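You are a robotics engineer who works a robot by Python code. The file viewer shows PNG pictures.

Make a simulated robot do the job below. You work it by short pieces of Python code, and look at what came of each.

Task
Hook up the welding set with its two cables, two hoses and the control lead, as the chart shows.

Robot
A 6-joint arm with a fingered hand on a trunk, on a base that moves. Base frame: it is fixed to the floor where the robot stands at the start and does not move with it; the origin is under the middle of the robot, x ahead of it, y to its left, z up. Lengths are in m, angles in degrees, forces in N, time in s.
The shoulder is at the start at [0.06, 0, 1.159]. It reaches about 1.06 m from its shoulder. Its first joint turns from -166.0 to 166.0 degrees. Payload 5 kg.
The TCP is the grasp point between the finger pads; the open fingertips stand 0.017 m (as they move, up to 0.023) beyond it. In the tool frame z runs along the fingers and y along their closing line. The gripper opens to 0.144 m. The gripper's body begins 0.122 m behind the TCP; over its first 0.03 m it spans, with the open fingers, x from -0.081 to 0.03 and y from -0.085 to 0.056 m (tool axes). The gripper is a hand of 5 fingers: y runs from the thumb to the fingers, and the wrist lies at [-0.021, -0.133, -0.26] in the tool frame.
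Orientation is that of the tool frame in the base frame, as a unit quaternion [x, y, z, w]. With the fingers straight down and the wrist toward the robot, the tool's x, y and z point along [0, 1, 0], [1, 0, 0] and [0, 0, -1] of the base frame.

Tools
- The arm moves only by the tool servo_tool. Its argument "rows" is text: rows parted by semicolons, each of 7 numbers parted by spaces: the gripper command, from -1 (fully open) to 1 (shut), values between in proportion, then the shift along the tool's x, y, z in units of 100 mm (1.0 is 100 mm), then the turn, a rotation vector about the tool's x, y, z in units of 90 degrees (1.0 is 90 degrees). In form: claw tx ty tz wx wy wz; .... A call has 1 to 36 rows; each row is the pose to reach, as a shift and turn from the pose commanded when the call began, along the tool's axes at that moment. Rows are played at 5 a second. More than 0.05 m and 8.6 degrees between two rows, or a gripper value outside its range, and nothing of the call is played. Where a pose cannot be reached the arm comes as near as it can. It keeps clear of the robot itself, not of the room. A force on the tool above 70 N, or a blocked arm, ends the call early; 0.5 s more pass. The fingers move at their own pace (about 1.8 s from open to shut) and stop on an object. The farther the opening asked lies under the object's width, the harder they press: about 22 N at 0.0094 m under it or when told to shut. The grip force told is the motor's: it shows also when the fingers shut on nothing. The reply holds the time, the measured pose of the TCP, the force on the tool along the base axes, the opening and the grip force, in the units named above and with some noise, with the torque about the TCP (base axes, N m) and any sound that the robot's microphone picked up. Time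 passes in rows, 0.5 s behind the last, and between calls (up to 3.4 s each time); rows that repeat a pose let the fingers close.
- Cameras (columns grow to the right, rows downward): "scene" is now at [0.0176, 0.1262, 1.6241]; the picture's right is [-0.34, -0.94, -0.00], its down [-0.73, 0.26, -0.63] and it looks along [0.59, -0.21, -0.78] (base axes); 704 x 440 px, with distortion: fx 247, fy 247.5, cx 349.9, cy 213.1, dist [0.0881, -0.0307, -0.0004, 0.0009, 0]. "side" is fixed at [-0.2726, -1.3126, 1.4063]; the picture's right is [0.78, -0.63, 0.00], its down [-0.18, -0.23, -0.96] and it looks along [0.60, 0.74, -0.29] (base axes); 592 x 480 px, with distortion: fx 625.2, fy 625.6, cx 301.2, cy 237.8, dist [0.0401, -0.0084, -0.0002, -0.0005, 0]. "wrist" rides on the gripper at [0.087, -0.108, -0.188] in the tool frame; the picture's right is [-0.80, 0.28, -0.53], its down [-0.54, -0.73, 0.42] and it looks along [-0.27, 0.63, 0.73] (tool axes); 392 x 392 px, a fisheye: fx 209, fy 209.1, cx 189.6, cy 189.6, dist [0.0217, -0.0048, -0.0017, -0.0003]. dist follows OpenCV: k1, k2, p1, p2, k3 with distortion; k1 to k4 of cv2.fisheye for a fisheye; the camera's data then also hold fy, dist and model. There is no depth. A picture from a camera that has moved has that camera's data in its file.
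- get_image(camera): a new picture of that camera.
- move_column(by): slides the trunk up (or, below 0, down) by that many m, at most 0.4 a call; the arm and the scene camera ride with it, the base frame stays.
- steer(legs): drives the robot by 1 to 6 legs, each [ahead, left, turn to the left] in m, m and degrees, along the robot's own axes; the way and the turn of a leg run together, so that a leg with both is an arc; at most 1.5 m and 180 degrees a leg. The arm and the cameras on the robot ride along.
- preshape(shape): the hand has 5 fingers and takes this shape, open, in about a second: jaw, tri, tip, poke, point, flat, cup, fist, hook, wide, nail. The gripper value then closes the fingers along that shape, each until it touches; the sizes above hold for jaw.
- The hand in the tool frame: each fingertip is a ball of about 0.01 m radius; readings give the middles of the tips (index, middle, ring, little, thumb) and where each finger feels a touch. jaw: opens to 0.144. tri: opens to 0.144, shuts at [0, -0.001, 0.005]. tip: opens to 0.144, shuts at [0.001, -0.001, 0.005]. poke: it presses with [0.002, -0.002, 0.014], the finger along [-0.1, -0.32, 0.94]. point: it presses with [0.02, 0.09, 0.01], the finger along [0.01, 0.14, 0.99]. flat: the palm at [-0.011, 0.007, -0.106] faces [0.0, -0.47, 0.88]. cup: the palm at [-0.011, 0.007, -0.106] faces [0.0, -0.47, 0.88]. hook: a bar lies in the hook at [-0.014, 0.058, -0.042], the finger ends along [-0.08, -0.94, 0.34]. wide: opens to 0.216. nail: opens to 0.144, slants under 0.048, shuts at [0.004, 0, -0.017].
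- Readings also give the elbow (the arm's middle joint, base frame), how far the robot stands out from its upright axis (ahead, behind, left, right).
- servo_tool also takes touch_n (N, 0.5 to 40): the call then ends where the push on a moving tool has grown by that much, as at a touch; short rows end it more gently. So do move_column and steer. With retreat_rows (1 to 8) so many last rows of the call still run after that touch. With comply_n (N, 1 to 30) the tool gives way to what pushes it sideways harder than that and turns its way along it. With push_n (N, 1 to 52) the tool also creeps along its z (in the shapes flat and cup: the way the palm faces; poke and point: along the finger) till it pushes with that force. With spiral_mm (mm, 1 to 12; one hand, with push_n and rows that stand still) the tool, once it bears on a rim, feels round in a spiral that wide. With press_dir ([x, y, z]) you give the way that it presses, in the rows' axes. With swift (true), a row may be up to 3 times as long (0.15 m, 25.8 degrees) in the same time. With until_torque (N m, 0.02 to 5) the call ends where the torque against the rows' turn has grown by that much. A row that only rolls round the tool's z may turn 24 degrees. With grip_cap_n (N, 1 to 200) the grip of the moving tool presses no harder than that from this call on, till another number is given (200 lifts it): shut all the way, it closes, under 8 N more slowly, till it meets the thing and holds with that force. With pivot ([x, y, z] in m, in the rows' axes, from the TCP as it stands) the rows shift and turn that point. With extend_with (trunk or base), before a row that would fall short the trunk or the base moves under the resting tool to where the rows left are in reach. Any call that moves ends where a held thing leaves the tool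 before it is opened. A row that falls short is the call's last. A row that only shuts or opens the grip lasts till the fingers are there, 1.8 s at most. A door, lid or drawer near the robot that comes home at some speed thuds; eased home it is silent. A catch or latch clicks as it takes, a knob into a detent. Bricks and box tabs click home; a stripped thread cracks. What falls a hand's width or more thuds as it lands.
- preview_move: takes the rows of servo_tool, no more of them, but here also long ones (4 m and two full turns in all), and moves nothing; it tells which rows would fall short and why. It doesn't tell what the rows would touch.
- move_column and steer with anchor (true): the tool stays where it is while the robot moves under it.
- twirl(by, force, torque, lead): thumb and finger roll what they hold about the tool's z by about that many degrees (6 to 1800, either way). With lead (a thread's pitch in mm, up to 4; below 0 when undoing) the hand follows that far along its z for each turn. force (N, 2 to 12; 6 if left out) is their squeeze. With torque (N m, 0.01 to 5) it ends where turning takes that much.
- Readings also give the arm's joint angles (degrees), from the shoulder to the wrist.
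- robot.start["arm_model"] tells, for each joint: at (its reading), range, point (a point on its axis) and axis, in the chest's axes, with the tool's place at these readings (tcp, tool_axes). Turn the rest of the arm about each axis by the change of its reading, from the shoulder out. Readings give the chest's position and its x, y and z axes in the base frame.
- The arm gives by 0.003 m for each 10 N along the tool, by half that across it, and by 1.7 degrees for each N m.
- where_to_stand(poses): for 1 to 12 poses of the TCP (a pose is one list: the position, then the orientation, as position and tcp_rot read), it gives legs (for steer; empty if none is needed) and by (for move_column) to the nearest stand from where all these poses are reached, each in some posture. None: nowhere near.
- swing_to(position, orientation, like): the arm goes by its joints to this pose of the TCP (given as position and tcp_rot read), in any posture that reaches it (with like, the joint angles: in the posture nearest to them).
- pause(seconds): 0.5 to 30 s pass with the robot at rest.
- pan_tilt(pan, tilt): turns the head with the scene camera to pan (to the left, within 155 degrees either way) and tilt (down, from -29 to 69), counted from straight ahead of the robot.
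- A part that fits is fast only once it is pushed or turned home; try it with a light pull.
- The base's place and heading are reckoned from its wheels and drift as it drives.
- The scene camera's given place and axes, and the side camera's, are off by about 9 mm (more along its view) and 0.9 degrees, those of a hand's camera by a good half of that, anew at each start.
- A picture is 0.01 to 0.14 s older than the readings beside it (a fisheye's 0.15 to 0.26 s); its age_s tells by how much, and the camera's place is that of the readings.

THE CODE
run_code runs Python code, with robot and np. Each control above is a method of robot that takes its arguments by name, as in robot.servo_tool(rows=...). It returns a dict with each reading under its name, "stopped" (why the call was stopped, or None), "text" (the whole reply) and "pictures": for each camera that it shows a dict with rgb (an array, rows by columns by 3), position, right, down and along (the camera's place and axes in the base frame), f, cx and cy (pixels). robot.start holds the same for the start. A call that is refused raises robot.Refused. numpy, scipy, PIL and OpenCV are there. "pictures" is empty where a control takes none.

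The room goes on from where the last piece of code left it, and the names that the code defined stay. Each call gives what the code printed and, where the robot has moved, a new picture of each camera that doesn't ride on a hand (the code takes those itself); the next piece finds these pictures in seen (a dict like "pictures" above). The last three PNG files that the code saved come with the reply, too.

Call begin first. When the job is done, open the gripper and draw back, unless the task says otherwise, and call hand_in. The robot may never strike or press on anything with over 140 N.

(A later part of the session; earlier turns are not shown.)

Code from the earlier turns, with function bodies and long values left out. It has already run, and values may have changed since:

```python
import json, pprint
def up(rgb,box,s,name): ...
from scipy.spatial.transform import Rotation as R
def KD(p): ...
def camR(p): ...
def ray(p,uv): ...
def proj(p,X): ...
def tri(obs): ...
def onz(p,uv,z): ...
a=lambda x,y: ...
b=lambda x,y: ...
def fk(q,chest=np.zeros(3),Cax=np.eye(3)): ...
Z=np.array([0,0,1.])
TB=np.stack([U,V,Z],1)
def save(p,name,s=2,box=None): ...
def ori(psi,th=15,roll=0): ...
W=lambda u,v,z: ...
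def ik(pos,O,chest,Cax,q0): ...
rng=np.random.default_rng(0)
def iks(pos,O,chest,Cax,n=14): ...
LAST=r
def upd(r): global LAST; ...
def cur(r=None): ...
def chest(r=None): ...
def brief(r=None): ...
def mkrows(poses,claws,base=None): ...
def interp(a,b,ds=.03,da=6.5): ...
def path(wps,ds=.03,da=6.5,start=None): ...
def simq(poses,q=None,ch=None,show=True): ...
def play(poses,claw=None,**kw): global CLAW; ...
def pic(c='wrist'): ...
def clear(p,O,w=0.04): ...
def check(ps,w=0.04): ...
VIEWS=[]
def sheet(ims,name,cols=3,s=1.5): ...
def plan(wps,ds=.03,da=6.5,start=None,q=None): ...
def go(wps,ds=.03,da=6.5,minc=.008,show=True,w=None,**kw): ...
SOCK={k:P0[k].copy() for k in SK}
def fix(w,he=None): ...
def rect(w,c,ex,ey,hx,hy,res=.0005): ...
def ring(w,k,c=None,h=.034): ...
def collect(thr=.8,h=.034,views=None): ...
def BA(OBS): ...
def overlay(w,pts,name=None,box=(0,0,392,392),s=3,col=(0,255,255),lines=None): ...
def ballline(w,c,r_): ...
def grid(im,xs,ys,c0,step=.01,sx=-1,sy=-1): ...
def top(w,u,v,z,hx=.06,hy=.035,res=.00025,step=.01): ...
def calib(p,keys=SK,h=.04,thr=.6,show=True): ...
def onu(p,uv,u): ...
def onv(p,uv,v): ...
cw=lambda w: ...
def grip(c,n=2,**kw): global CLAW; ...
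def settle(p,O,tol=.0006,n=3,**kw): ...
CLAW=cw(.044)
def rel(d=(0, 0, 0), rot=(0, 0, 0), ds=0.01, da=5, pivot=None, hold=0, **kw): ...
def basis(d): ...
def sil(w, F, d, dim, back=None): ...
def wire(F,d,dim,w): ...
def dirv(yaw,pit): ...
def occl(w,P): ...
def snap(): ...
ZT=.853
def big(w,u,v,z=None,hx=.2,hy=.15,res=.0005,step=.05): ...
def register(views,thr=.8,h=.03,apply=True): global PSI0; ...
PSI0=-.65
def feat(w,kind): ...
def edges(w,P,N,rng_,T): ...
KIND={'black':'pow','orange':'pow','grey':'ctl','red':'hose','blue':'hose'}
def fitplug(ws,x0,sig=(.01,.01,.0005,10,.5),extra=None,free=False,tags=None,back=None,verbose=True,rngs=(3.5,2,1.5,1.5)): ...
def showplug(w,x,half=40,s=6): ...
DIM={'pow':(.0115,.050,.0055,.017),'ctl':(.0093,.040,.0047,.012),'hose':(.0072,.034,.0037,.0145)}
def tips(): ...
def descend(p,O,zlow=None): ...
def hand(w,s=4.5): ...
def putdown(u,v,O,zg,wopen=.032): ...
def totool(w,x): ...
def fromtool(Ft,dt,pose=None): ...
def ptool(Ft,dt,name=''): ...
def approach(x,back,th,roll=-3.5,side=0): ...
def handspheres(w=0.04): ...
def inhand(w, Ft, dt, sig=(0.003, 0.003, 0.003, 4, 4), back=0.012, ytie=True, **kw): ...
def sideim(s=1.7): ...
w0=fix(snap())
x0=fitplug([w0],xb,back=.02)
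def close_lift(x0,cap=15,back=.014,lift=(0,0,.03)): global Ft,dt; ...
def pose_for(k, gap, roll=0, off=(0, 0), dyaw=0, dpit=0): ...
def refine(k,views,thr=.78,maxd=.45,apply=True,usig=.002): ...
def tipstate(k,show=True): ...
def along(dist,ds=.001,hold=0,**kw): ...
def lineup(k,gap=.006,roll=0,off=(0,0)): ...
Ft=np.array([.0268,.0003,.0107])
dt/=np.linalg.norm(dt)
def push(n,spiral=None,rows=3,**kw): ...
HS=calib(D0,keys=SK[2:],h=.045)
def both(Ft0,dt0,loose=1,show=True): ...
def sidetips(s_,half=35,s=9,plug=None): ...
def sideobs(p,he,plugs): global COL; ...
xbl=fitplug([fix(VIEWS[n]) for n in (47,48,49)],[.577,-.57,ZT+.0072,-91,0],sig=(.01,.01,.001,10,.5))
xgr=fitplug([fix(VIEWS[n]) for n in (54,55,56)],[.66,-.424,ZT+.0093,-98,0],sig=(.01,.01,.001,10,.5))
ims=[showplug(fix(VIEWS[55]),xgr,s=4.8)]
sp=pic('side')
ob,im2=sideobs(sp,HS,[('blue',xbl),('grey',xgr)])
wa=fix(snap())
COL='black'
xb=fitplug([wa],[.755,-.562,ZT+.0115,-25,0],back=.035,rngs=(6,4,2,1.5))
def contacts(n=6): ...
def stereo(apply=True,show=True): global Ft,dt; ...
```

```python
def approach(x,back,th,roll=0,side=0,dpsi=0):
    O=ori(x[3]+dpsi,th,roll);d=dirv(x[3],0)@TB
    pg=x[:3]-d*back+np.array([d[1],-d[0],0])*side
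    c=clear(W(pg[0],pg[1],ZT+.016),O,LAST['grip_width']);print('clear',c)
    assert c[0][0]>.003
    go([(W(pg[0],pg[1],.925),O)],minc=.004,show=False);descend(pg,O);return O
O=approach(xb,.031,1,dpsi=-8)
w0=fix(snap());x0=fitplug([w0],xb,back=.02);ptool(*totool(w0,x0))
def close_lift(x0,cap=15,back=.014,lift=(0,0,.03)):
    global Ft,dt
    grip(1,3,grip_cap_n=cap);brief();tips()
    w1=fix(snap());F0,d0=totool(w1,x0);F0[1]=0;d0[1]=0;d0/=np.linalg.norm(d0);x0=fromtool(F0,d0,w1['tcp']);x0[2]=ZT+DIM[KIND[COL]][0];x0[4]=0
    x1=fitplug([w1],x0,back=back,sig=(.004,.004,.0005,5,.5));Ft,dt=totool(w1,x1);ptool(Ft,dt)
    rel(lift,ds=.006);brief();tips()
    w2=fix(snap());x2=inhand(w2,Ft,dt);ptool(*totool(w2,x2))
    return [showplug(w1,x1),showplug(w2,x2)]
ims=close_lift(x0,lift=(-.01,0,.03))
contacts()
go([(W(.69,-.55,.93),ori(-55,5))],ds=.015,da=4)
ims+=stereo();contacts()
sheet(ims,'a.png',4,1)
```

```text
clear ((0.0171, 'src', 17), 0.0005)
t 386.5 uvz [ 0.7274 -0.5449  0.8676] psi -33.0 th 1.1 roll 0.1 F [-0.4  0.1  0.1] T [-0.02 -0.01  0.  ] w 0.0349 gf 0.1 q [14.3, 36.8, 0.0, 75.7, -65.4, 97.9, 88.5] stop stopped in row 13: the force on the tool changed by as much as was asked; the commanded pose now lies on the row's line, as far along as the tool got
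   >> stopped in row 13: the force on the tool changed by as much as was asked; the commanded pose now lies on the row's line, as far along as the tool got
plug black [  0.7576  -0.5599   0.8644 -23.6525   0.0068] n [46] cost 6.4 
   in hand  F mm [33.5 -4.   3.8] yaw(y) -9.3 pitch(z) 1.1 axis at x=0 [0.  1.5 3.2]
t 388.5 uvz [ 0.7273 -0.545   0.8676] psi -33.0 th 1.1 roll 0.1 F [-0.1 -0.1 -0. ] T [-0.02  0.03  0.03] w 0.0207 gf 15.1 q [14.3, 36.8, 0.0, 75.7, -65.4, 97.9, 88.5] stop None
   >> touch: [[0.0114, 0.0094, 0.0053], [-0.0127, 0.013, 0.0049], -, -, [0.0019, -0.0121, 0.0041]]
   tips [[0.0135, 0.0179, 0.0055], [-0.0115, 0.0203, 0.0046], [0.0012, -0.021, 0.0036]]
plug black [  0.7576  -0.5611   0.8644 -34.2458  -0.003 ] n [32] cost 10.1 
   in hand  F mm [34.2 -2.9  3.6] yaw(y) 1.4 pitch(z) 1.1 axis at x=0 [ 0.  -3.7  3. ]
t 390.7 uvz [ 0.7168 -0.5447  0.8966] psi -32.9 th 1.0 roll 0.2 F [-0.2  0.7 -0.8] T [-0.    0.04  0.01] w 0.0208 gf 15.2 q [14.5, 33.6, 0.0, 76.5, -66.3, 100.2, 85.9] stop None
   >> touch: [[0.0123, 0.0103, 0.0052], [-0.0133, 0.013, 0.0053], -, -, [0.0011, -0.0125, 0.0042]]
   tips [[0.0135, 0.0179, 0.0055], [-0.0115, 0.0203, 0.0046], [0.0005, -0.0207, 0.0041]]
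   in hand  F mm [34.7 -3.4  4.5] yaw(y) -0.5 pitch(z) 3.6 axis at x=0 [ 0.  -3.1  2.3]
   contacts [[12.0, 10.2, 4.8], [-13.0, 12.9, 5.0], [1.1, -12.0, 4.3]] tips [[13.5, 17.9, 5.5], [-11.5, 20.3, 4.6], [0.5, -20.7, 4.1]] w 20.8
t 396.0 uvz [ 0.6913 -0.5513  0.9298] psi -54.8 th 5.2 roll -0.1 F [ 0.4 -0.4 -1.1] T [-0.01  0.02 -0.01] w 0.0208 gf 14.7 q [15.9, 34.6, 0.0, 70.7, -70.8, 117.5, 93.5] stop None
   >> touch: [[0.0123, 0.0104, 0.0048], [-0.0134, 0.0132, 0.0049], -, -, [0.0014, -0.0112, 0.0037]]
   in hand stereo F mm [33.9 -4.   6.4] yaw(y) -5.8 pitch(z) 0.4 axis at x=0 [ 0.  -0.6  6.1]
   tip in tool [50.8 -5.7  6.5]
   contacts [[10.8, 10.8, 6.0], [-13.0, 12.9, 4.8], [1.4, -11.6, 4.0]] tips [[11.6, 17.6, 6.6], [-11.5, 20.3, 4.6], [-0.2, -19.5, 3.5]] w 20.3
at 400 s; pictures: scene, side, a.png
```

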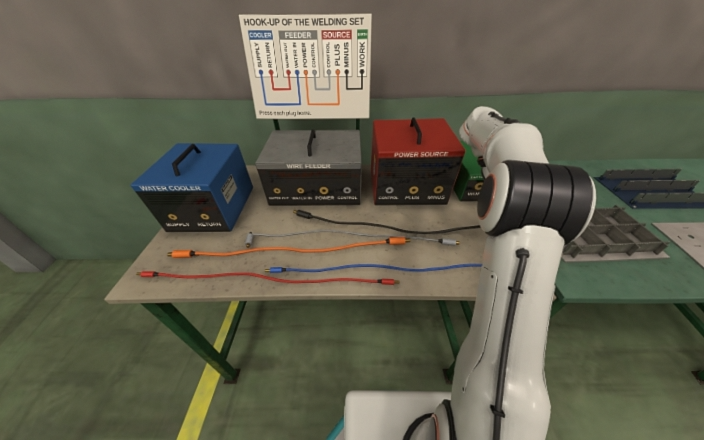

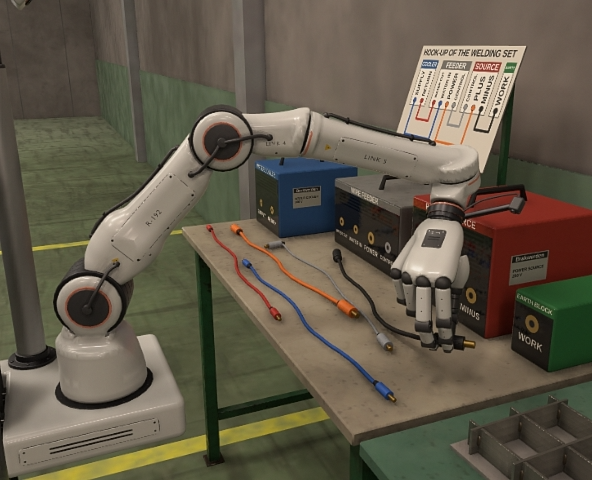

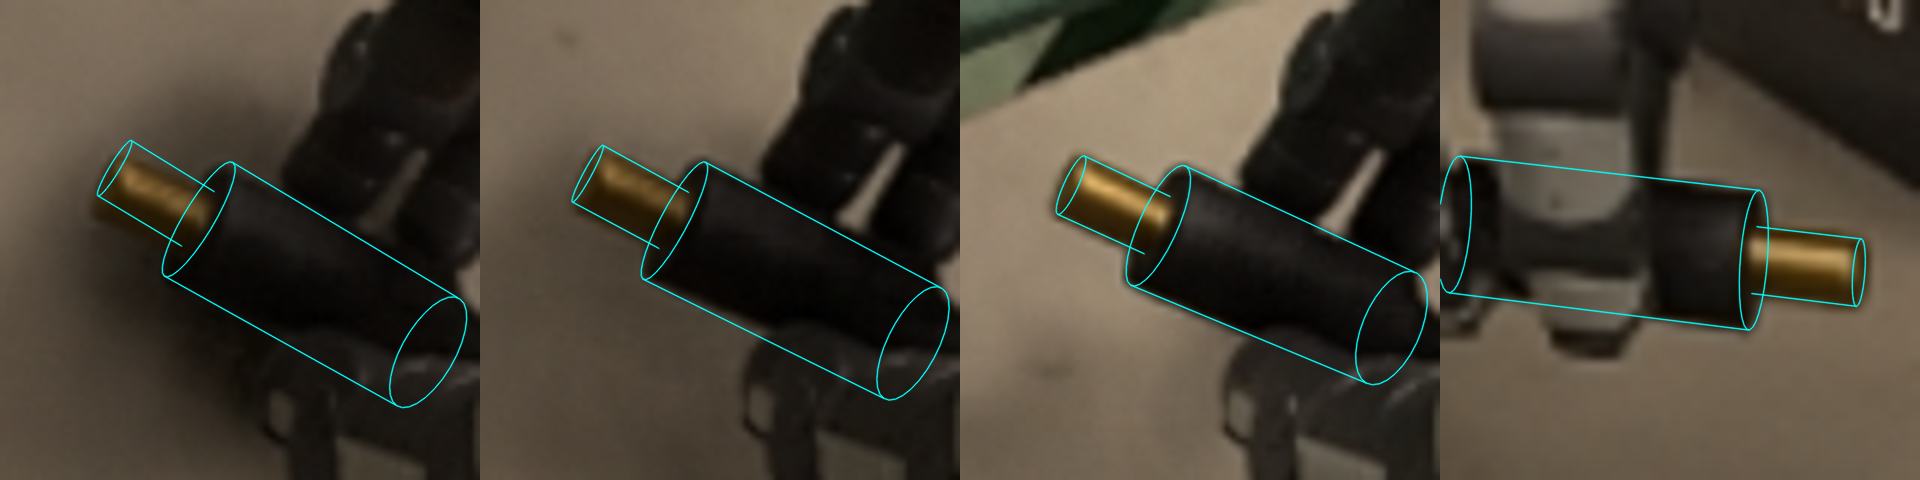

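```python
def alongray(Ft,dz):
    c=np.array([.088,-.096,-.187]);r_=Ft-c;return Ft+r_/r_[2]*dz
Ft=alongray(Ft,-.001)
def runup(k,off=(0,0),gap=.003,tol=.0005,n=6,show=False):
    # come to 'gap' moving forward, with the lateral error cancelled
    nn=dirv(PSI0,0);l=dirv(PSI0+90,0)
    for i in range(n):
        e=tipstate(k,False)-[-gap,*off]
        if i>0 and np.abs(e[1:]).max()<tol: break
        g=1 if i<2 else .7
        p,O=cur();end=p-nn*e[0]-(l*e[1]+Z*e[2])*(g if i>0 else .5)
        play(path([(end-nn*.009,O),(end,O)],ds=.003)+[(end,O)])
        if show: tipstate(k)
    return tipstate(k)
def front(k,roll,gap=.012):
    go([pose_for(k,.05,roll),pose_for(k,gap,roll)],ds=.01,da=4,show=False,minc=.003)
    settle(*pose_for(k,gap,roll),n=1)
print(clear(*pose_for('work',-.017,10),.02))
front('work',10);runup('work',show=True)
along(.022,touch_n=3);brief();tipstate('work')
w2=fix(snap())
sheet([hand(w2),overlay(pic('side'),[],box=(450,260,580,390),s=4.5)],'a.png',3,1)
```

```text
((0.014, 'earth', 0), 0.0575)
   tip depth -3.2 left -0.2 up 1.6 mm  yaw 0.2 pitch -0.1
   tip depth -2.1 left 2.0 up -0.9 mm  yaw 0.2 pitch -0.0
   tip depth -1.5 left -2.2 up -1.6 mm  yaw 0.2 pitch -0.1
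   tip depth -4.7 left 0.2 up -0.7 mm  yaw 0.2 pitch -0.1
   tip depth -2.4 left 0.4 up 1.2 mm  yaw 0.2 pitch -0.1
   tip depth -3.9 left 0.4 up 1.5 mm  yaw 0.2 pitch -0.1
   tip depth -3.9 left 0.4 up 1.5 mm  yaw 0.2 pitch -0.1
t 417.8 uvz [ 0.8214 -0.5618  0.9303] psi -6.3 th -0.6 roll 9.8 F [-2.1  0.6 -0.9] T [ 0.    0.03 -0.02] w 0.0211 gf 14.9 q [18.0, 44.0, 0.0, 52.5, -55.6, 94.7, 53.4] stop stopped in row 8: the force on the tool changed by as much as was asked; the commanded pose now lies on the row's line, as far along as the tool got
   >> touch: [[0.0108, 0.0102, 0.0057], [-0.0131, 0.0123, 0.0046], -, -, [0.0008, -0.0118, 0.0045]]
   >> stopped in row 8: the force on the tool changed by as much as was asked; the commanded pose now lies on the row's line, as far along as the tool got
   tip depth 0.9 left 0.8 up 1.8 mm  yaw 0.2 pitch -0.0
at 418 s; pictures: scene, side, a.png
```

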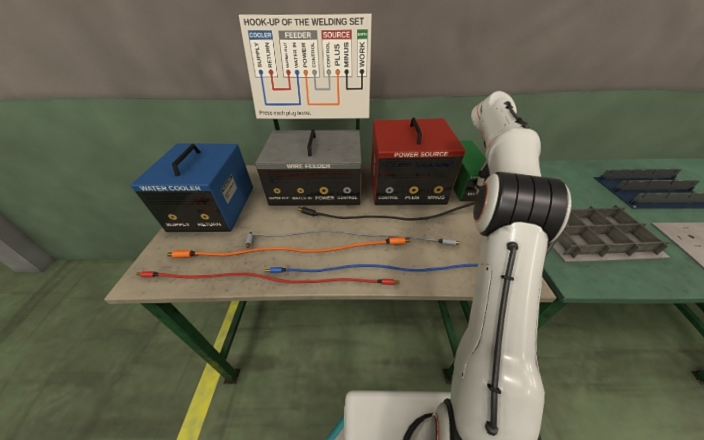

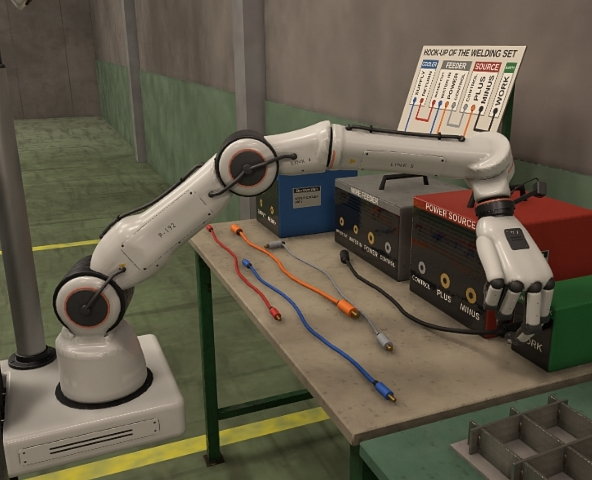

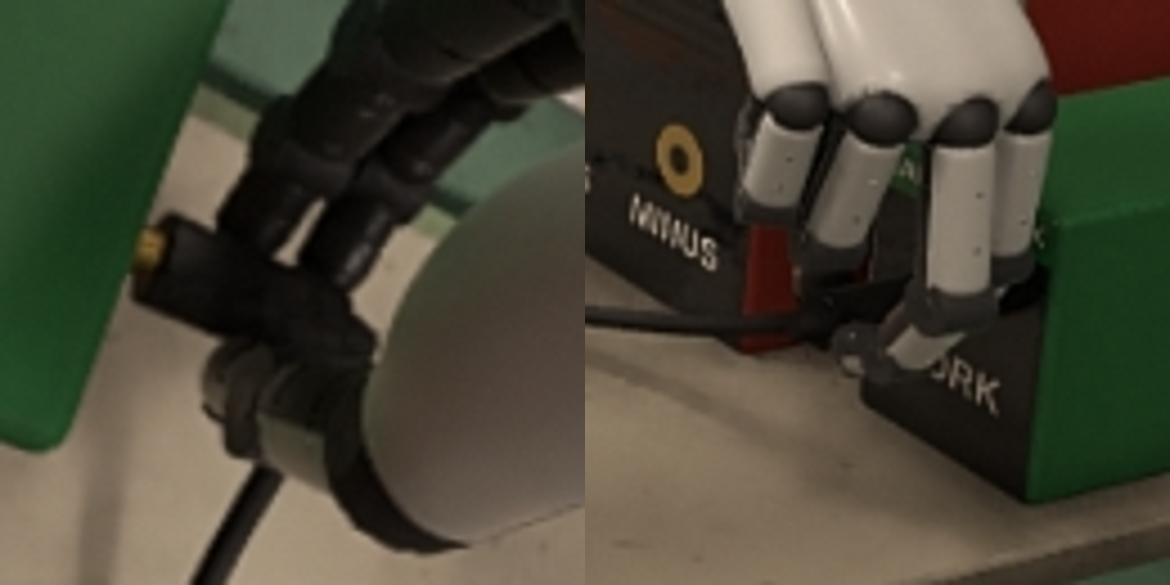

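```python
along(-.012,ds=.003);along(-.10,ds=.02)
p0,O0=cur();cmd=np.zeros(3);rows=[]
for i in range(14):
    tgt=rng.uniform(-.004,.004,3) if i%2==0 else cmd+rng.uniform(-.001,.001,3)
    d=O0.T@(TB@(tgt-cmd))*10;cmd=tgt
    upd(robot.servo_tool(rows='1 %.5f %.5f %.5f 0 0 0;'%tuple(d)+'1 %.5f %.5f %.5f 0 0 0'%tuple(d)))
    upd(robot.pause(seconds=.5));w=fix(pic());X,s,im=ring(w,'work',h=.026);uv=proj(w,X)
    if i==0: wref=w;pref=cur()[0];c0=cmd.copy()
    wc_=dict(wref);wc_['position']=wref['position']+TB@(cmd-c0)
    rows.append(np.r_[((cur()[0]-pref)@TB-(cmd-c0))*1000,np.degrees(R.from_matrix(cur()[1]@O0.T).as_rotvec()@TB),uv-proj(w,SOCK['work']),uv-proj(wc_,SOCK['work']),s])
rows=np.array(rows);print(np.round(rows,2));print(rows.std(0))
```

```text
[[ 0.    0.    0.   -0.02  0.24 -0.09 -0.32  0.63 -0.32  0.63  0.9 ]
 [ 0.59  1.    0.56 -0.01  0.12 -0.1   0.49  0.98  0.07  0.72  0.89]
 [-0.01  1.87  0.08 -0.01  0.12 -0.1   1.38  0.87  1.02 -0.05  0.88]
 [ 0.9   1.76  1.12 -0.01  0.12 -0.1   1.56  0.97  0.92  0.41  0.87]
 [ 0.75 -0.55 -0.08 -0.02  0.24 -0.09  0.17  1.72  0.15  1.35  0.89]
 [ 0.92  1.03 -0.01 -0.02  0.24 -0.09 -0.44  0.87  0.42  0.34  0.9 ]
 [ 0.37  0.36 -0.25 -0.02  0.24 -0.09  0.33  1.73 -0.36  1.1   0.88]
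 [-0.41  0.49 -0.03 -0.01  0.12 -0.1   0.31  1.72 -0.84  0.7   0.88]
 [-0.61  2.08  0.24 -0.01  0.12 -0.1   1.78  0.2  -0.03 -0.07  0.88]
 [-0.75  2.04  0.01 -0.02  0.24 -0.09  1.8   0.23 -0.2  -0.2   0.88]
 [-1.49  0.53  0.58 -0.01  0.12 -0.1   1.12  1.6  -0.75  0.25  0.87]
 [-1.01  0.92  0.46 -0.02  0.24 -0.09  1.2   1.69 -0.15  0.    0.87]
 [ 0.37  1.18  0.99 -0.02  0.24 -0.09  1.05  1.14 -0.07  0.57  0.88]
 [ 1.11  1.62  1.02 -0.02  0.24 -0.09  1.03  1.11  0.87  0.55  0.87]]
[0.7736 0.7703 0.4386 0.0049 0.0563 0.0048 0.7072 0.513  0.558  0.434  0.0094]
at 436 s; pictures: scene, side
```

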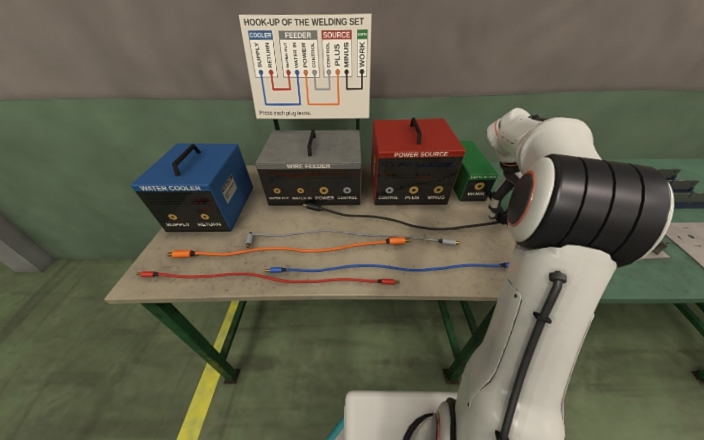

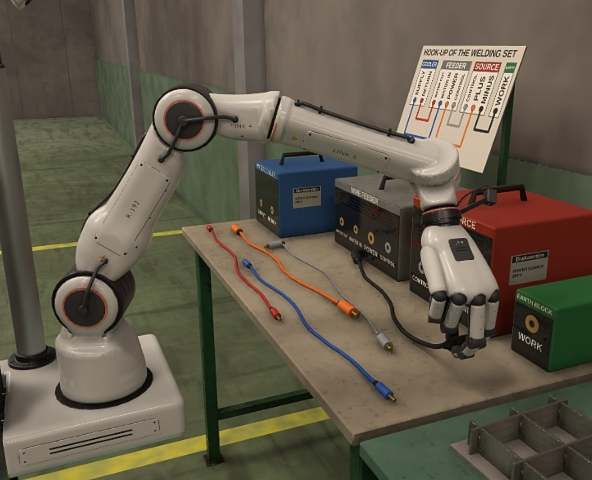

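```python
EST=None;NE=1
def raw(r=None):
    r=r or LAST
    return np.array(r['position'],float),R.from_quat(r['tcp_rot']).as_matrix()
def cur(r=None):
    return raw(r) if (r is not None or EST is None) else (EST[0].copy(),EST[1].copy())
def reset_est():
    global EST,NE
    EST=raw();NE=1
def fuse(pose,moved):
    global EST,NE
    NE=min(NE+1,6)
    if moved>.1: NE=min(NE,2)
    elif moved>.03: NE=min(NE,3)
    p,O=raw();g=1/NE
    if np.linalg.norm(p-pose[0])>.004: g=1;NE=1
    EST=(pose[0]+g*(p-pose[0]),pose[1]@R.from_rotvec(g*R.from_matrix(pose[1].T@O).as_rotvec()).as_matrix())
def play(poses,claw=None,**kw):
    global CLAW
    if claw is not None: CLAW=claw
    for i in range(0,len(poses),36):
        ch=poses[i:i+36];p0=cur()[0]
        r=upd(robot.servo_tool(rows=mkrows(ch,[CLAW]*len(ch)),**kw))
        if r['stopped'] or 'push_n' in kw or 'comply_n' in kw: reset_est()
        else: fuse(ch[-1],np.linalg.norm(ch[-1][0]-p0))
        if r['stopped']: break
    return r
def jig(n=3,a=.003):
    p,O=cur();nn=dirv(PSI0,0)
    for i in range(n):
        p,O=cur();play([(p-nn*a,O),(p,O),(p,O)])
def snap():
    upd(robot.pause(seconds=.5));w=dict(pic());pr,Or=raw();p,O=cur();Rr=O@Or.T
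    w['position']=p+Rr@(np.array(w['position'])-pr)
    for k in('right','down','along'): w[k]=Rr@np.array(w[k])
    w['tcp']=(p,O);w['tips']=LAST['fingertips'];VIEWS.append(w);return w
_push=push
def push(n,spiral=None,rows=3,**kw):
    p,O=cur();pd=O.T@dirv(PSI0,0)
    a=dict(rows=';'.join(['%.3f 0 0 0 0 0 0'%CLAW]*rows),push_n=n,press_dir=[float(v) for v in pd],**kw)
    if spiral: a['spiral_mm']=spiral
    r=upd(robot.servo_tool(**a));reset_est();brief();return r
reset_est();jig(3)
# camera offset check: is the given camera place tied to the noisy reading?
for i in range(3):
    jig(1);w=pic();p,O=raw();print(np.round(O.T@(np.array(w['position'])-p)*1000,2))
grip(1,2,grip_cap_n=19)
p,O=pose_for('work',.06,10,dyaw=-22)
print(clear(p,O,.02))
go([(p,O)],ds=.01,da=4);jig(3)
ims=stereo();s_=fix(pic('side'),HS)
X,sc,im=ring(s_,'work',h=.026);print('side ring',sc,proj(s_,X)-proj(s_,SOCK['work']))
contacts(4)
sheet(ims+[overlay(s_,[SOCK['work']],box=(470,295,550,375),s=6)],'a.png',3,1)
```

```text
[  87.48 -107.29 -188.44]
[  87.89 -106.19 -189.34]
[  86.65 -106.51 -189.17]
((0.0487, 'src', 9), 0.0575)
t 443.6 uvz [ 0.7648 -0.5407  0.9271] psi -28.3 th -0.7 roll 10.4 F [-0.4 -0.  -1.2] T [-0.   -0.02  0.01] w 0.0202 gf 18.7 q [17.3, 37.7, 0.0, 62.9, -58.6, 103.6, 71.4] stop None
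   >> touch: [[0.0119, 0.01, 0.0051], [-0.0128, 0.0126, 0.0044], -, -, [0.0011, -0.0124, 0.0042]]
   in hand stereo F mm [32.4 -2.2  6.7] yaw(y) -8.4 pitch(z) -6.1 axis at x=0 [ 0.   2.6 10.2]
   tip in tool [49.2 -4.7  4.9]
side ring 0.9394662976264954 [-0.2228 -0.2767]
   contacts [[12.0, 10.2, 5.2], [-13.1, 13.0, 5.1], [1.0, -12.0, 3.7]] tips [[12.9, 17.1, 5.1], [-12.3, 19.3, 4.9], [0.7, -20.9, 4.6]] w 19.6
at 448 s; pictures: scene, side, a.png
```

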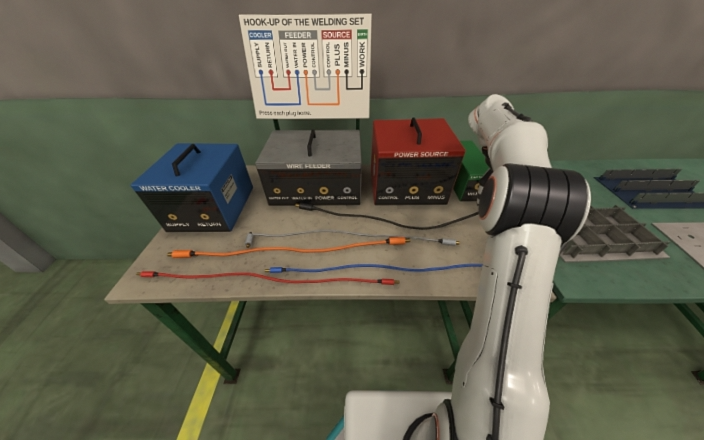

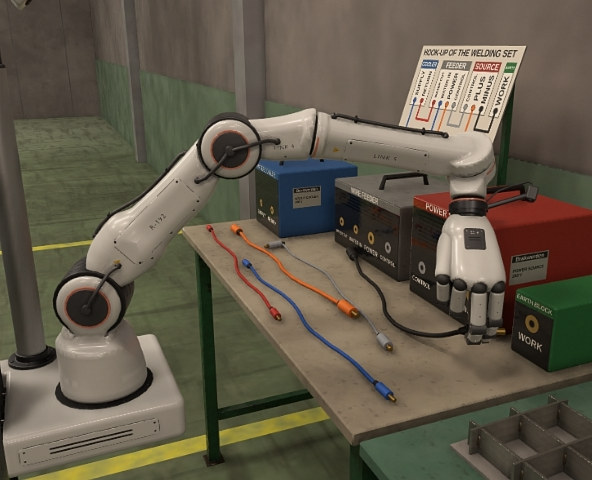

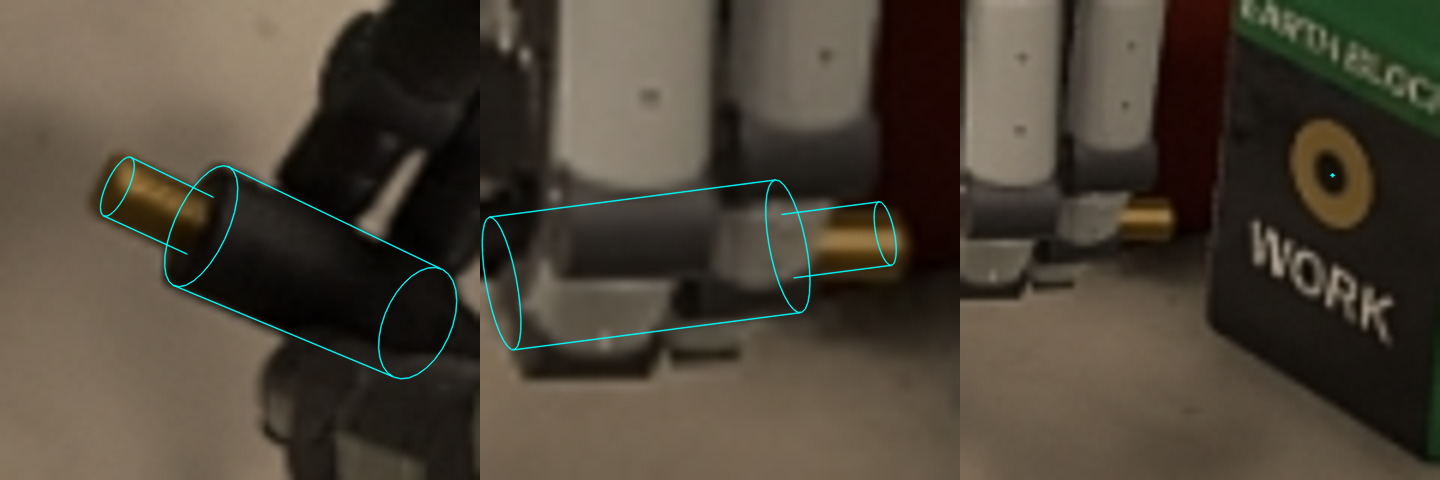

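```python
Ms=[(w['tcp'][1].T@(np.array(w['position'])-w['tcp'][0]),w['tcp'][1].T@camR(w)) for w in VIEWS]
MP=np.mean([m[0] for m in Ms],0);MR=R.from_matrix([m[1] for m in Ms]).mean().as_matrix()
print(MP,np.std([m[0] for m in Ms],0),np.degrees(np.std([R.from_matrix(MR.T@m[1]).as_rotvec() for m in Ms],0)))
def snap():
    upd(robot.pause(seconds=.5));w=dict(pic());p,O=cur()
    w['position']=p+O@MP;w['right'],w['down'],w['along']=(O@MR).T
    w['tcp']=(p,O);w['tips']=LAST['fingertips'];VIEWS.append(w);return w
def setplug(tip,yaw,pit):
    global Ft,dt
    y,p_=np.radians([yaw,pit]);dt=np.array([np.cos(y)*np.cos(p_),np.sin(y),np.cos(y)*np.sin(p_)]);Ft=np.array(tip)/1000-dt*DIM[KIND[COL]][3]
setplug([50.7,-5.3,7.0],-5.8,1)
n1=len(VIEWS)
for g_ in (.17,.13,.10):
    go([pose_for('work',g_,10)],ds=.01,da=4,show=False);jig(2);w=fix(snap())
    X,sc,im=ring(w,'work',h=.026);print(g_,round(sc,2),np.round((X-SOCK['work'])@TB*1000,1),proj(w,X)-proj(w,SOCK['work']))
    x=inhand(w,Ft,dt);F2,d2=totool(w,x);print('   tip',np.round((F2+d2*.017)*1000,1))
refine('work',range(n1,len(VIEWS)),apply=False)
```

```text
[ 0.0871 -0.1076 -0.1888] [0.001  0.0009 0.0008] [0.0818 0.0756 0.0987]
0.17 0.52 [ 0.  -2.7 -4. ] [ 2.4275 -0.2848]
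   tip [47.9 -3.6  5.4]
0.13 0.9 [-0.  -0.5 -3.4] [0.8669 0.9317]
   tip [48.1 -3.7  5.6]
0.1 0.86 [-0.   0.  -5.5] [0.5669 1.8395]
   tip [48.4 -4.1  5.8]
refine work [71, 72] shift [-1.3  0.7 -0.4] sd [0.7 0.7 1.9] res [-0.2  0.4  0.2 -0.5]
    [ 0.8719 -0.5613  0.9236]
at 460 s; pictures: scene, side
```

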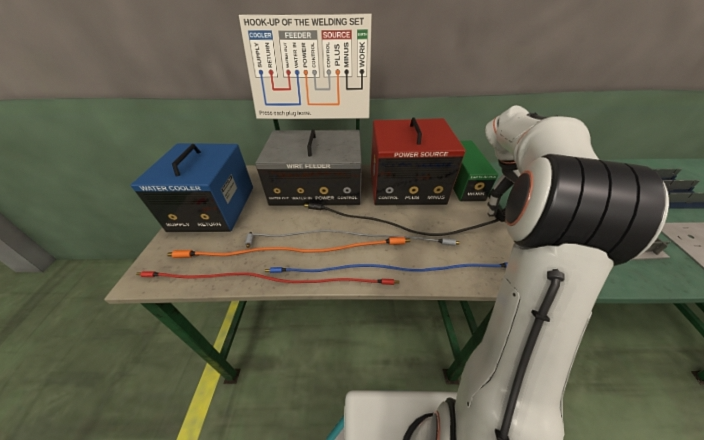

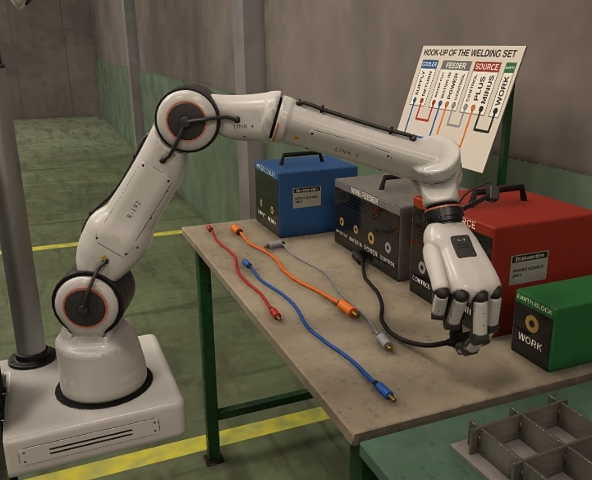

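```python
refine('work',range(n1,len(VIEWS)))
ptool(F2,d2)
setplug([48.0,-3.4,6.5],-5,1)
def front(k,roll,gap=.005,off=(0,0)):
    go([pose_for(k,.05,roll,off),pose_for(k,gap+.004,roll,off)],ds=.01,da=4,show=False,minc=.003);jig(2)
    play(interp(cur(),pose_for(k,gap,roll,off),ds=.002));jig(2);play(interp(cur(),pose_for(k,gap,roll,off),ds=.002));tipstate(k)
front('work',10)
along(.024,touch_n=3);brief();tipstate('work')
```

```text
refine work [71, 72] shift [-1.3  0.7 -0.4] sd [0.7 0.7 1.9] res [-0.2  0.4  0.2 -0.5]
    [ 0.8707 -0.5605  0.9232]
   in hand  F mm [31.4 -2.6  5.8] yaw(y) -5.0 pitch(z) 0.0 axis at x=0 [0.  0.1 5.8]
   tip depth -5.0 left 0.1 up 0.1 mm  yaw -0.0 pitch 0.0
t 469.3 uvz [ 0.8204 -0.5615  0.9279] psi -5.9 th 0.2 roll 9.9 F [-1.6  0.3 -1. ] T [-0.03  0.   -0.03] w 0.0179 gf 19.1 q [18.0, 42.9, 0.0, 54.3, -54.7, 92.9, 54.4] stop stopped in row 6: the force on the tool changed by as much as was asked; the commanded pose now lies on the row's line, as far along as the tool got
   >> touch: [[0.0128, 0.0113, 0.0056], [-0.0138, 0.0124, 0.0056], -, -, [0.0007, -0.012, 0.0043]]
   >> stopped in row 6: the force on the tool changed by as much as was asked; the commanded pose now lies on the row's line, as far along as the tool got
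   tip depth -2.1 left -1.6 up -1.0 mm  yaw -0.0 pitch 0.0
at 469 s; pictures: scene, side
```

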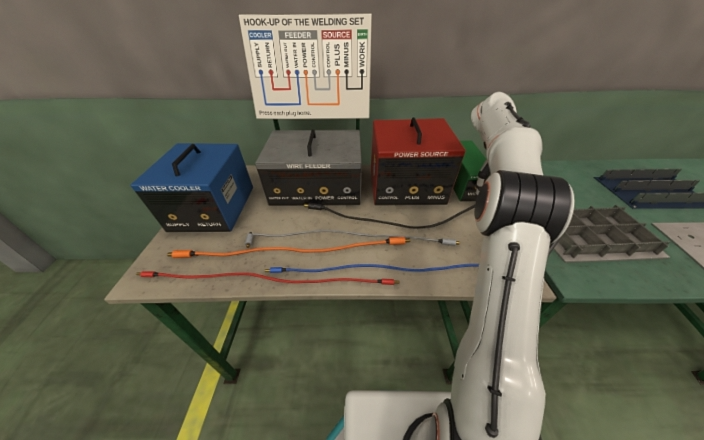

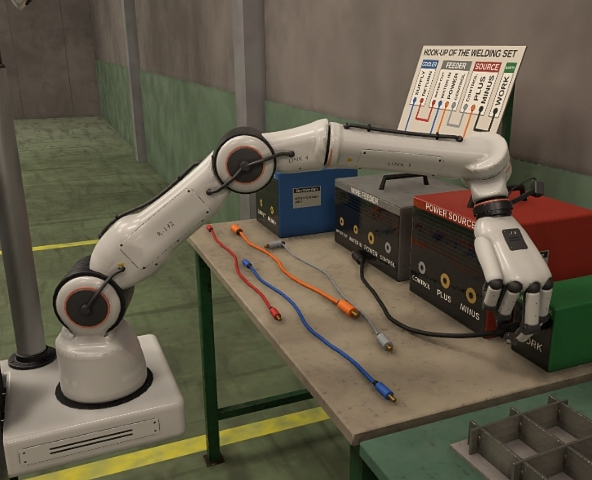

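```python
r=push(8,3);tipstate('work')
w2=fix(snap());brief();contacts(3)
sheet([hand(w2),overlay(pic('side'),[],box=(450,260,580,390),s=4.5)],'a.png',3,1)
```

```text
t 486.4 uvz [ 0.8211 -0.5598  0.9282] psi -6.1 th -0.5 roll 10.1 F [-4.1  0.1 -0.5] T [ 0.04 -0.01  0.02] w 0.0177 gf 19.2 q [17.9, 43.7, 0.0, 53.1, -55.1, 94.1, 53.7] stop None
   >> touch: [[0.0121, 0.0126, 0.0052], [-0.0135, 0.0129, 0.0058], -, -, [0.0003, -0.0099, 0.0045]]
   >> the tool went since the first touch: [0.0004, 0.0002, -0.0011]
   tip depth -1.4 left -0.0 up -1.2 mm  yaw -0.2 pitch -0.6
t 486.9 uvz [ 0.8211 -0.56    0.9283] psi -6.1 th -0.5 roll 10.1 F [ 0.1 -0.5 -0.8] T [-0.01  0.02 -0.03] w 0.0177 gf 18.6 q [17.9, 43.6, 0.0, 53.2, -55.1, 94.1, 53.8] stop None
   >> touch: [[0.0117, 0.0134, 0.0047], [-0.0125, 0.0128, 0.0052], -, -, [0.0006, -0.0098, 0.0049]]
   contacts [[12.0, 12.9, 5.3], [-12.6, 13.0, 5.7], [-0.3, -9.8, 3.9]] tips [[11.5, 16.8, 4.8], [-12.7, 17.4, 5.2], [0.2, -18.8, 3.6]] w 17.7
at 489 s; pictures: scene, side, a.png
```

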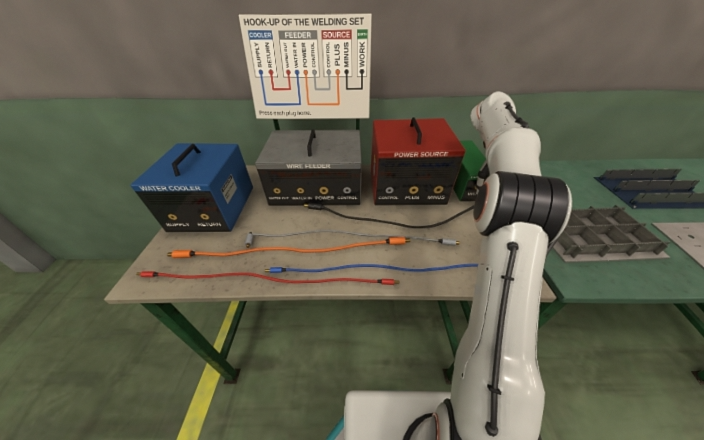

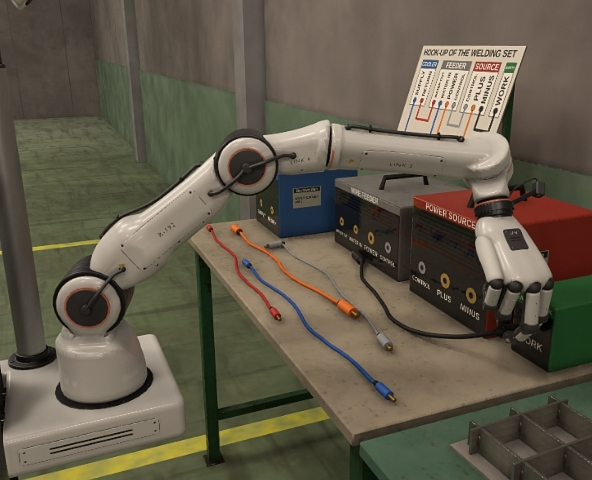

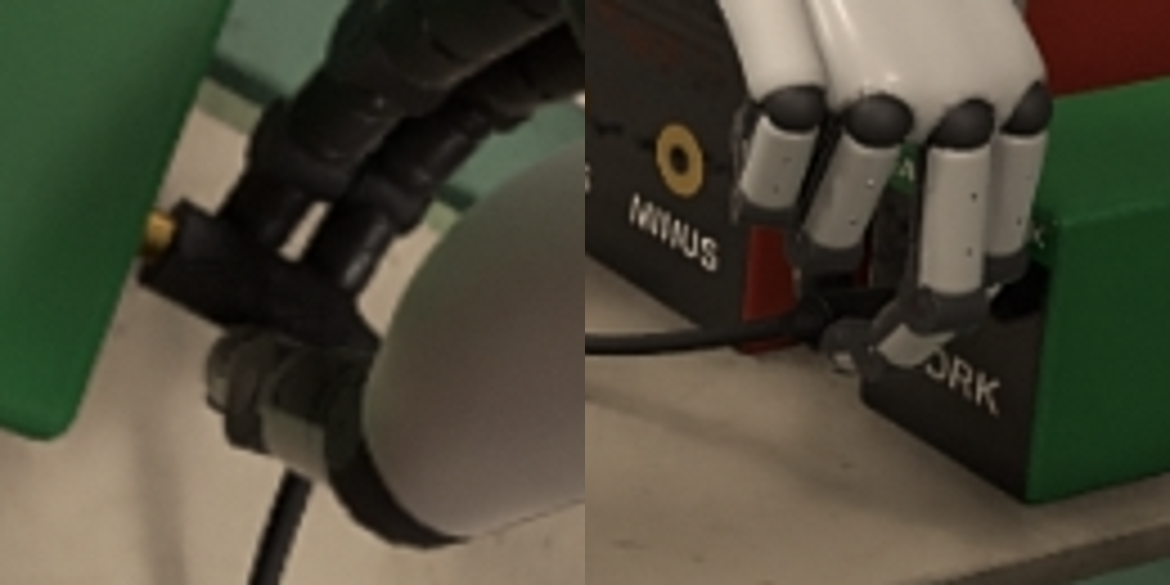

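```python
along(-.012,ds=.003);along(-.06,ds=.02)
def remeasure(zfix=None,n=2,sz=.0007):
    # wrist-only fit; the height in the hand is held by priors, the side place is free
    global Ft,dt
    out=[]
    for i in range(n):
        w=fix(snap());a0=Ft-dt*Ft[0]/dt[0];z0,pz=(a0[2],dt[2]) if zfix is None else (zfix[0]/1000,np.sin(np.radians(zfix[1])))
        def extra(y):
            F2,d2=totool(w,y);a2=F2-d2*F2[0]/d2[0]
            return np.r_[(a2[2]-z0)/.0002,(d2[2]-pz)/.005,(a2[1]-.0005)/.0015]
        x=fitplug([w],fromtool(Ft,dt),sig=(.01,.01,.01,20,20),extra=extra,back=.012,verbose=False,rngs=(6,4,3,2,1.5,1.5))
        Ft,dt=totool(w,x);out.append((Ft,dt))
    Ft=np.mean([o[0] for o in out],0);dt=np.mean([o[1] for o in out],0);dt/=np.linalg.norm(dt)
    ptool(Ft,dt,'tip %s'%np.round((Ft+dt*DIM[KIND[COL]][3])*1000,1));return showplug(w,x)
ims=[remeasure((5.8,1))];contacts(4)
go([(W(.69,-.55,.93),ori(-55,5))],ds=.015,da=4);jig(3)
ims+=stereo(apply=False);contacts(4)
sheet(ims,'a.png',3,1)
```

```text
in hand tip [47.   1.   6.6] F mm [30.   1.3  6.3] yaw(y) -1.0 pitch(z) 1.0 axis at x=0 [0.  1.8 5.8]
   contacts [[12.2, 12.9, 4.7], [-13.1, 13.8, 4.1], [0.0, -9.8, 4.0]] tips [[11.5, 16.8, 4.8], [-12.7, 17.4, 5.2], [-0.1, -17.3, 3.1]] w 18.3
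t 497.0 uvz [ 0.6912 -0.5489  0.9314] psi -55.0 th 5.1 roll -0.0 F [ 0.8 -0.7  0.5] T [-0.    0.05 -0.01] w 0.0176 gf 18.7 q [15.9, 34.6, 0.0, 70.6, -70.8, 117.9, 93.3] stop None
   >> touch: [[0.012, 0.0126, 0.0056], [-0.0126, 0.0143, 0.0042], -, -, [-0.0002, -0.01, 0.0045]]
   in hand stereo F mm [30.8  1.6  7.8] yaw(y) -1.2 pitch(z) 3.9 axis at x=0 [0.  2.3 5.7]
   tip in tool [47.7  1.3  8.9]
   contacts [[11.9, 13.0, 5.1], [-12.3, 14.0, 4.2], [-0.1, -10.1, 4.2]] tips [[11.5, 16.8, 4.8], [-12.0, 17.7, 5.0], [0.6, -18.1, 3.5]] w 17.6
at 502 s; pictures: scene, side, a.png
```

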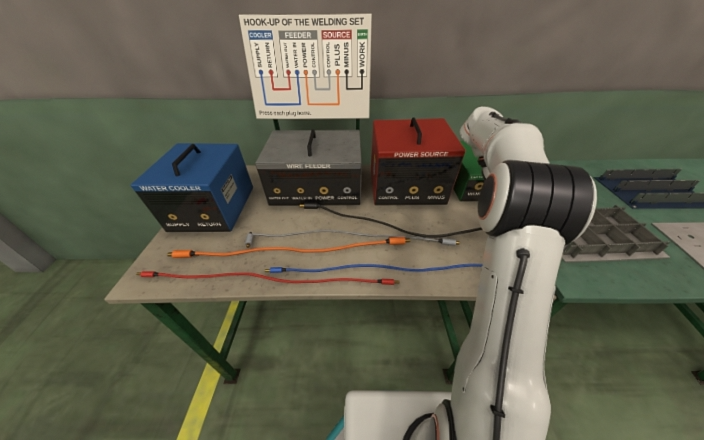

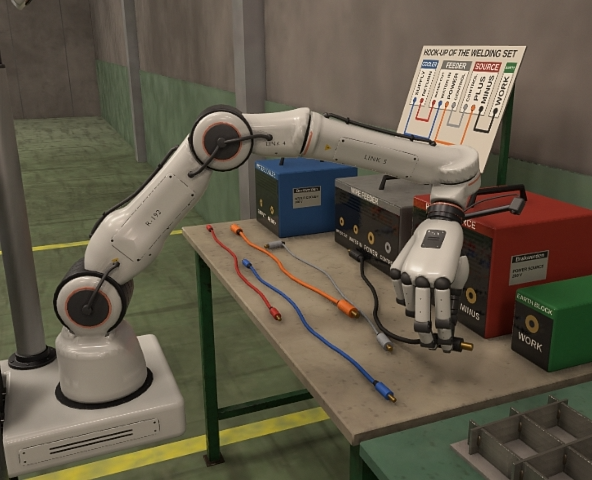

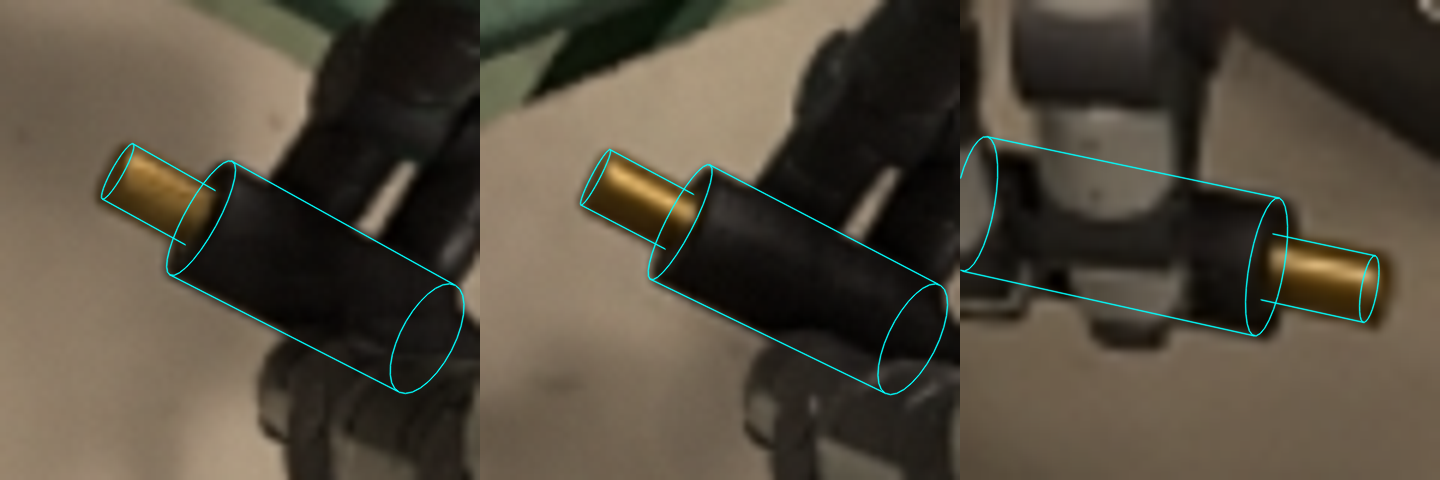

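```python
def along(dist,ds=.001,hold=0,**kw):
    global EST,NE
    p,O=cur();ne=NE;nn=dirv(PSI0,0)
    ps=interp((p,O),(p+nn*dist,O),ds);ps+=[ps[-1]]*hold
    r=play(ps[:36],**kw)
    if r['stopped']:
        EST=(p+nn*((raw()[0]-p)@nn),O);NE=ne
    return r
def peck(k,off,gap=.004,tn=2.5,depth=.007):
    nn=dirv(PSI0,0);l=dirv(PSI0+90,0);e=tipstate(k,False);p,O=cur()
    b_=p-nn*(e[0]+gap+.001);a_=b_+l*(off[0]-e[1])+Z*(off[1]-e[2])
    play(path([(b_,O),(a_,O),(a_+nn*.001,O)],ds=.002)+[(a_+nn*.001,O)])
    r=along(gap+depth,ds=.0007,touch_n=tn);e=tipstate(k,False);F=np.array(r['wrist_force'])@TB
    print('peck',np.round(np.array(off)*1000,1),'-> depth %.1f (left %.1f up %.1f)'%tuple(e*1000),'F',np.round(F,1),'stop' if r['stopped'] else 'FREE',[l_ for l_ in r['text'].split('\n') if 'sound' in l_ or 'heard' in l_])
    return e[0],bool(r['stopped'])
go([pose_for('work',.05,10)],ds=.012,da=4,show=False);jig(2)
ims=[remeasure((5.5,3))]
front('work',10,.006)
F0,d0=Ft.copy(),dt.copy()
w=fix(snap());ims.append(showplug(w,fromtool(Ft,dt)))
d_,s_=peck('work',(0,0))
w=fix(snap());ims.append(showplug(w,fromtool(Ft,dt)))
sheet(ims,'a.png',3,1)
```

```text
in hand tip [47.2  1.   8. ] F mm [30.2  1.2  7.1] yaw(y) -0.6 pitch(z) 3.0 axis at x=0 [0.  1.5 5.5]
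   tip depth -6.1 left -0.3 up -0.1 mm  yaw -0.0 pitch -0.0
peck [0 0] -> depth 0.5 (left -0.0 up -0.0) F [-0.3  0.  -1. ] stop []
at 518 s; pictures: scene, side, a.png
```

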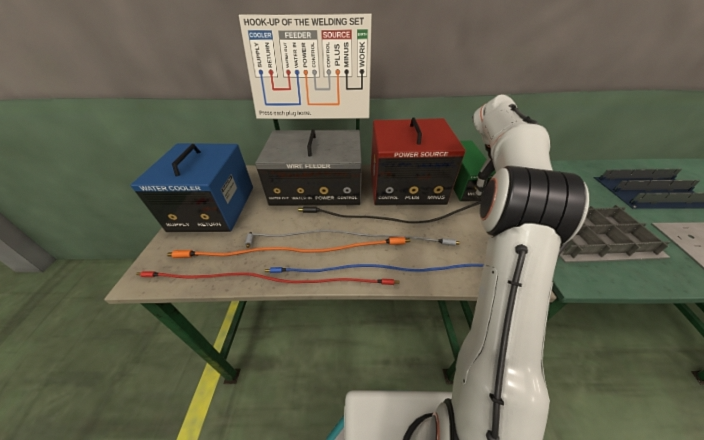

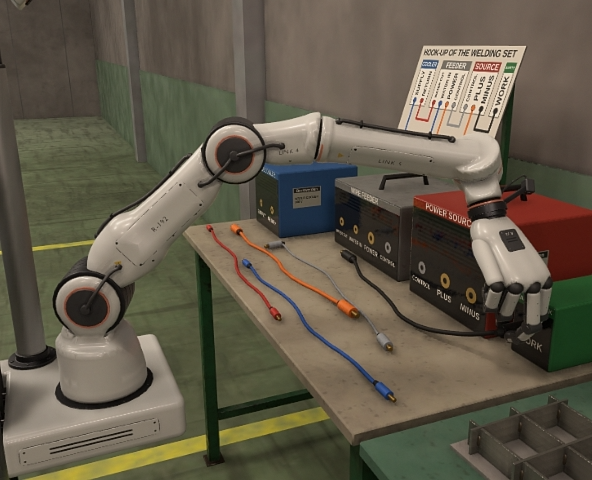

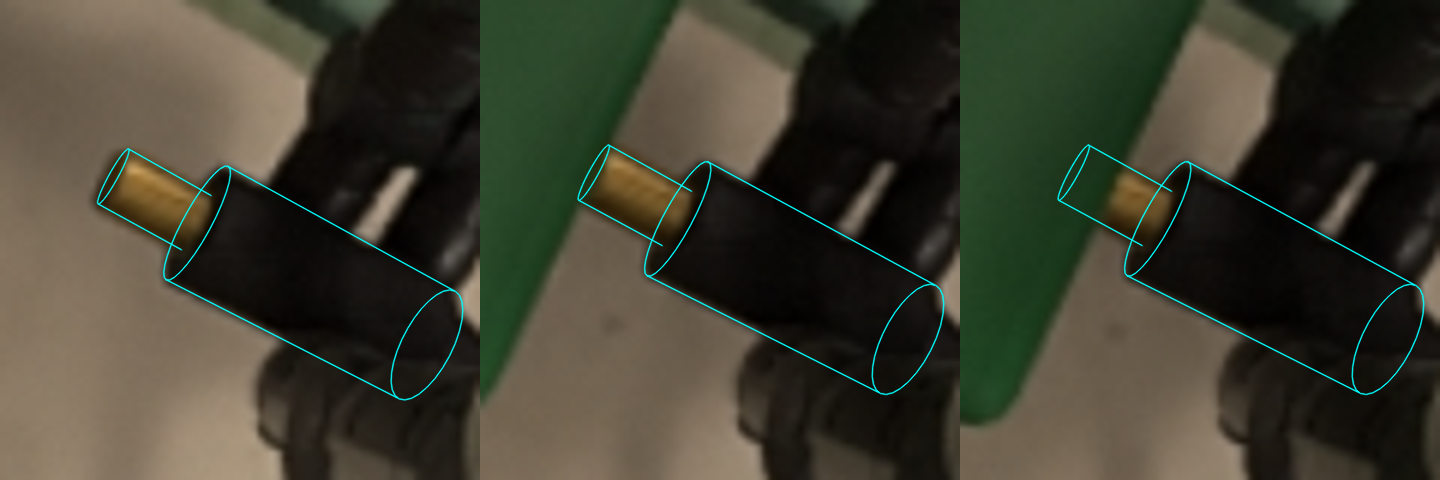

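```python
r=along(.012,ds=.0007,touch_n=6);brief();tipstate('work')
w=fix(snap());sheet([showplug(w,fromtool(Ft,dt))],'a.png',3,1)
```

```text
t 521.5 uvz [ 0.8292 -0.5587  0.9281] psi -2.0 th 2.8 roll 10.1 F [-2.2 -0.1  0.3] T [ 0.07 -0.04  0.01] w 0.0176 gf 19.3 q [18.2, 40.4, 0.0, 58.6, -51.0, 85.4, 55.5] stop stopped in row 14: the force on the tool changed by as much as was asked; the commanded pose now lies on the row's line, as far along as the tool got
   >> touch: [[0.0126, 0.0136, 0.0052], [-0.0124, 0.0134, 0.0053], -, -, [0.0, -0.0117, 0.0042]]
   >> stopped in row 14: the force on the tool changed by as much as was asked; the commanded pose now lies on the row's line, as far along as the tool got
   tip depth 6.0 left -0.0 up -0.0 mm  yaw -0.0 pitch 0.0
at 522 s; pictures: scene, side, a.png
```

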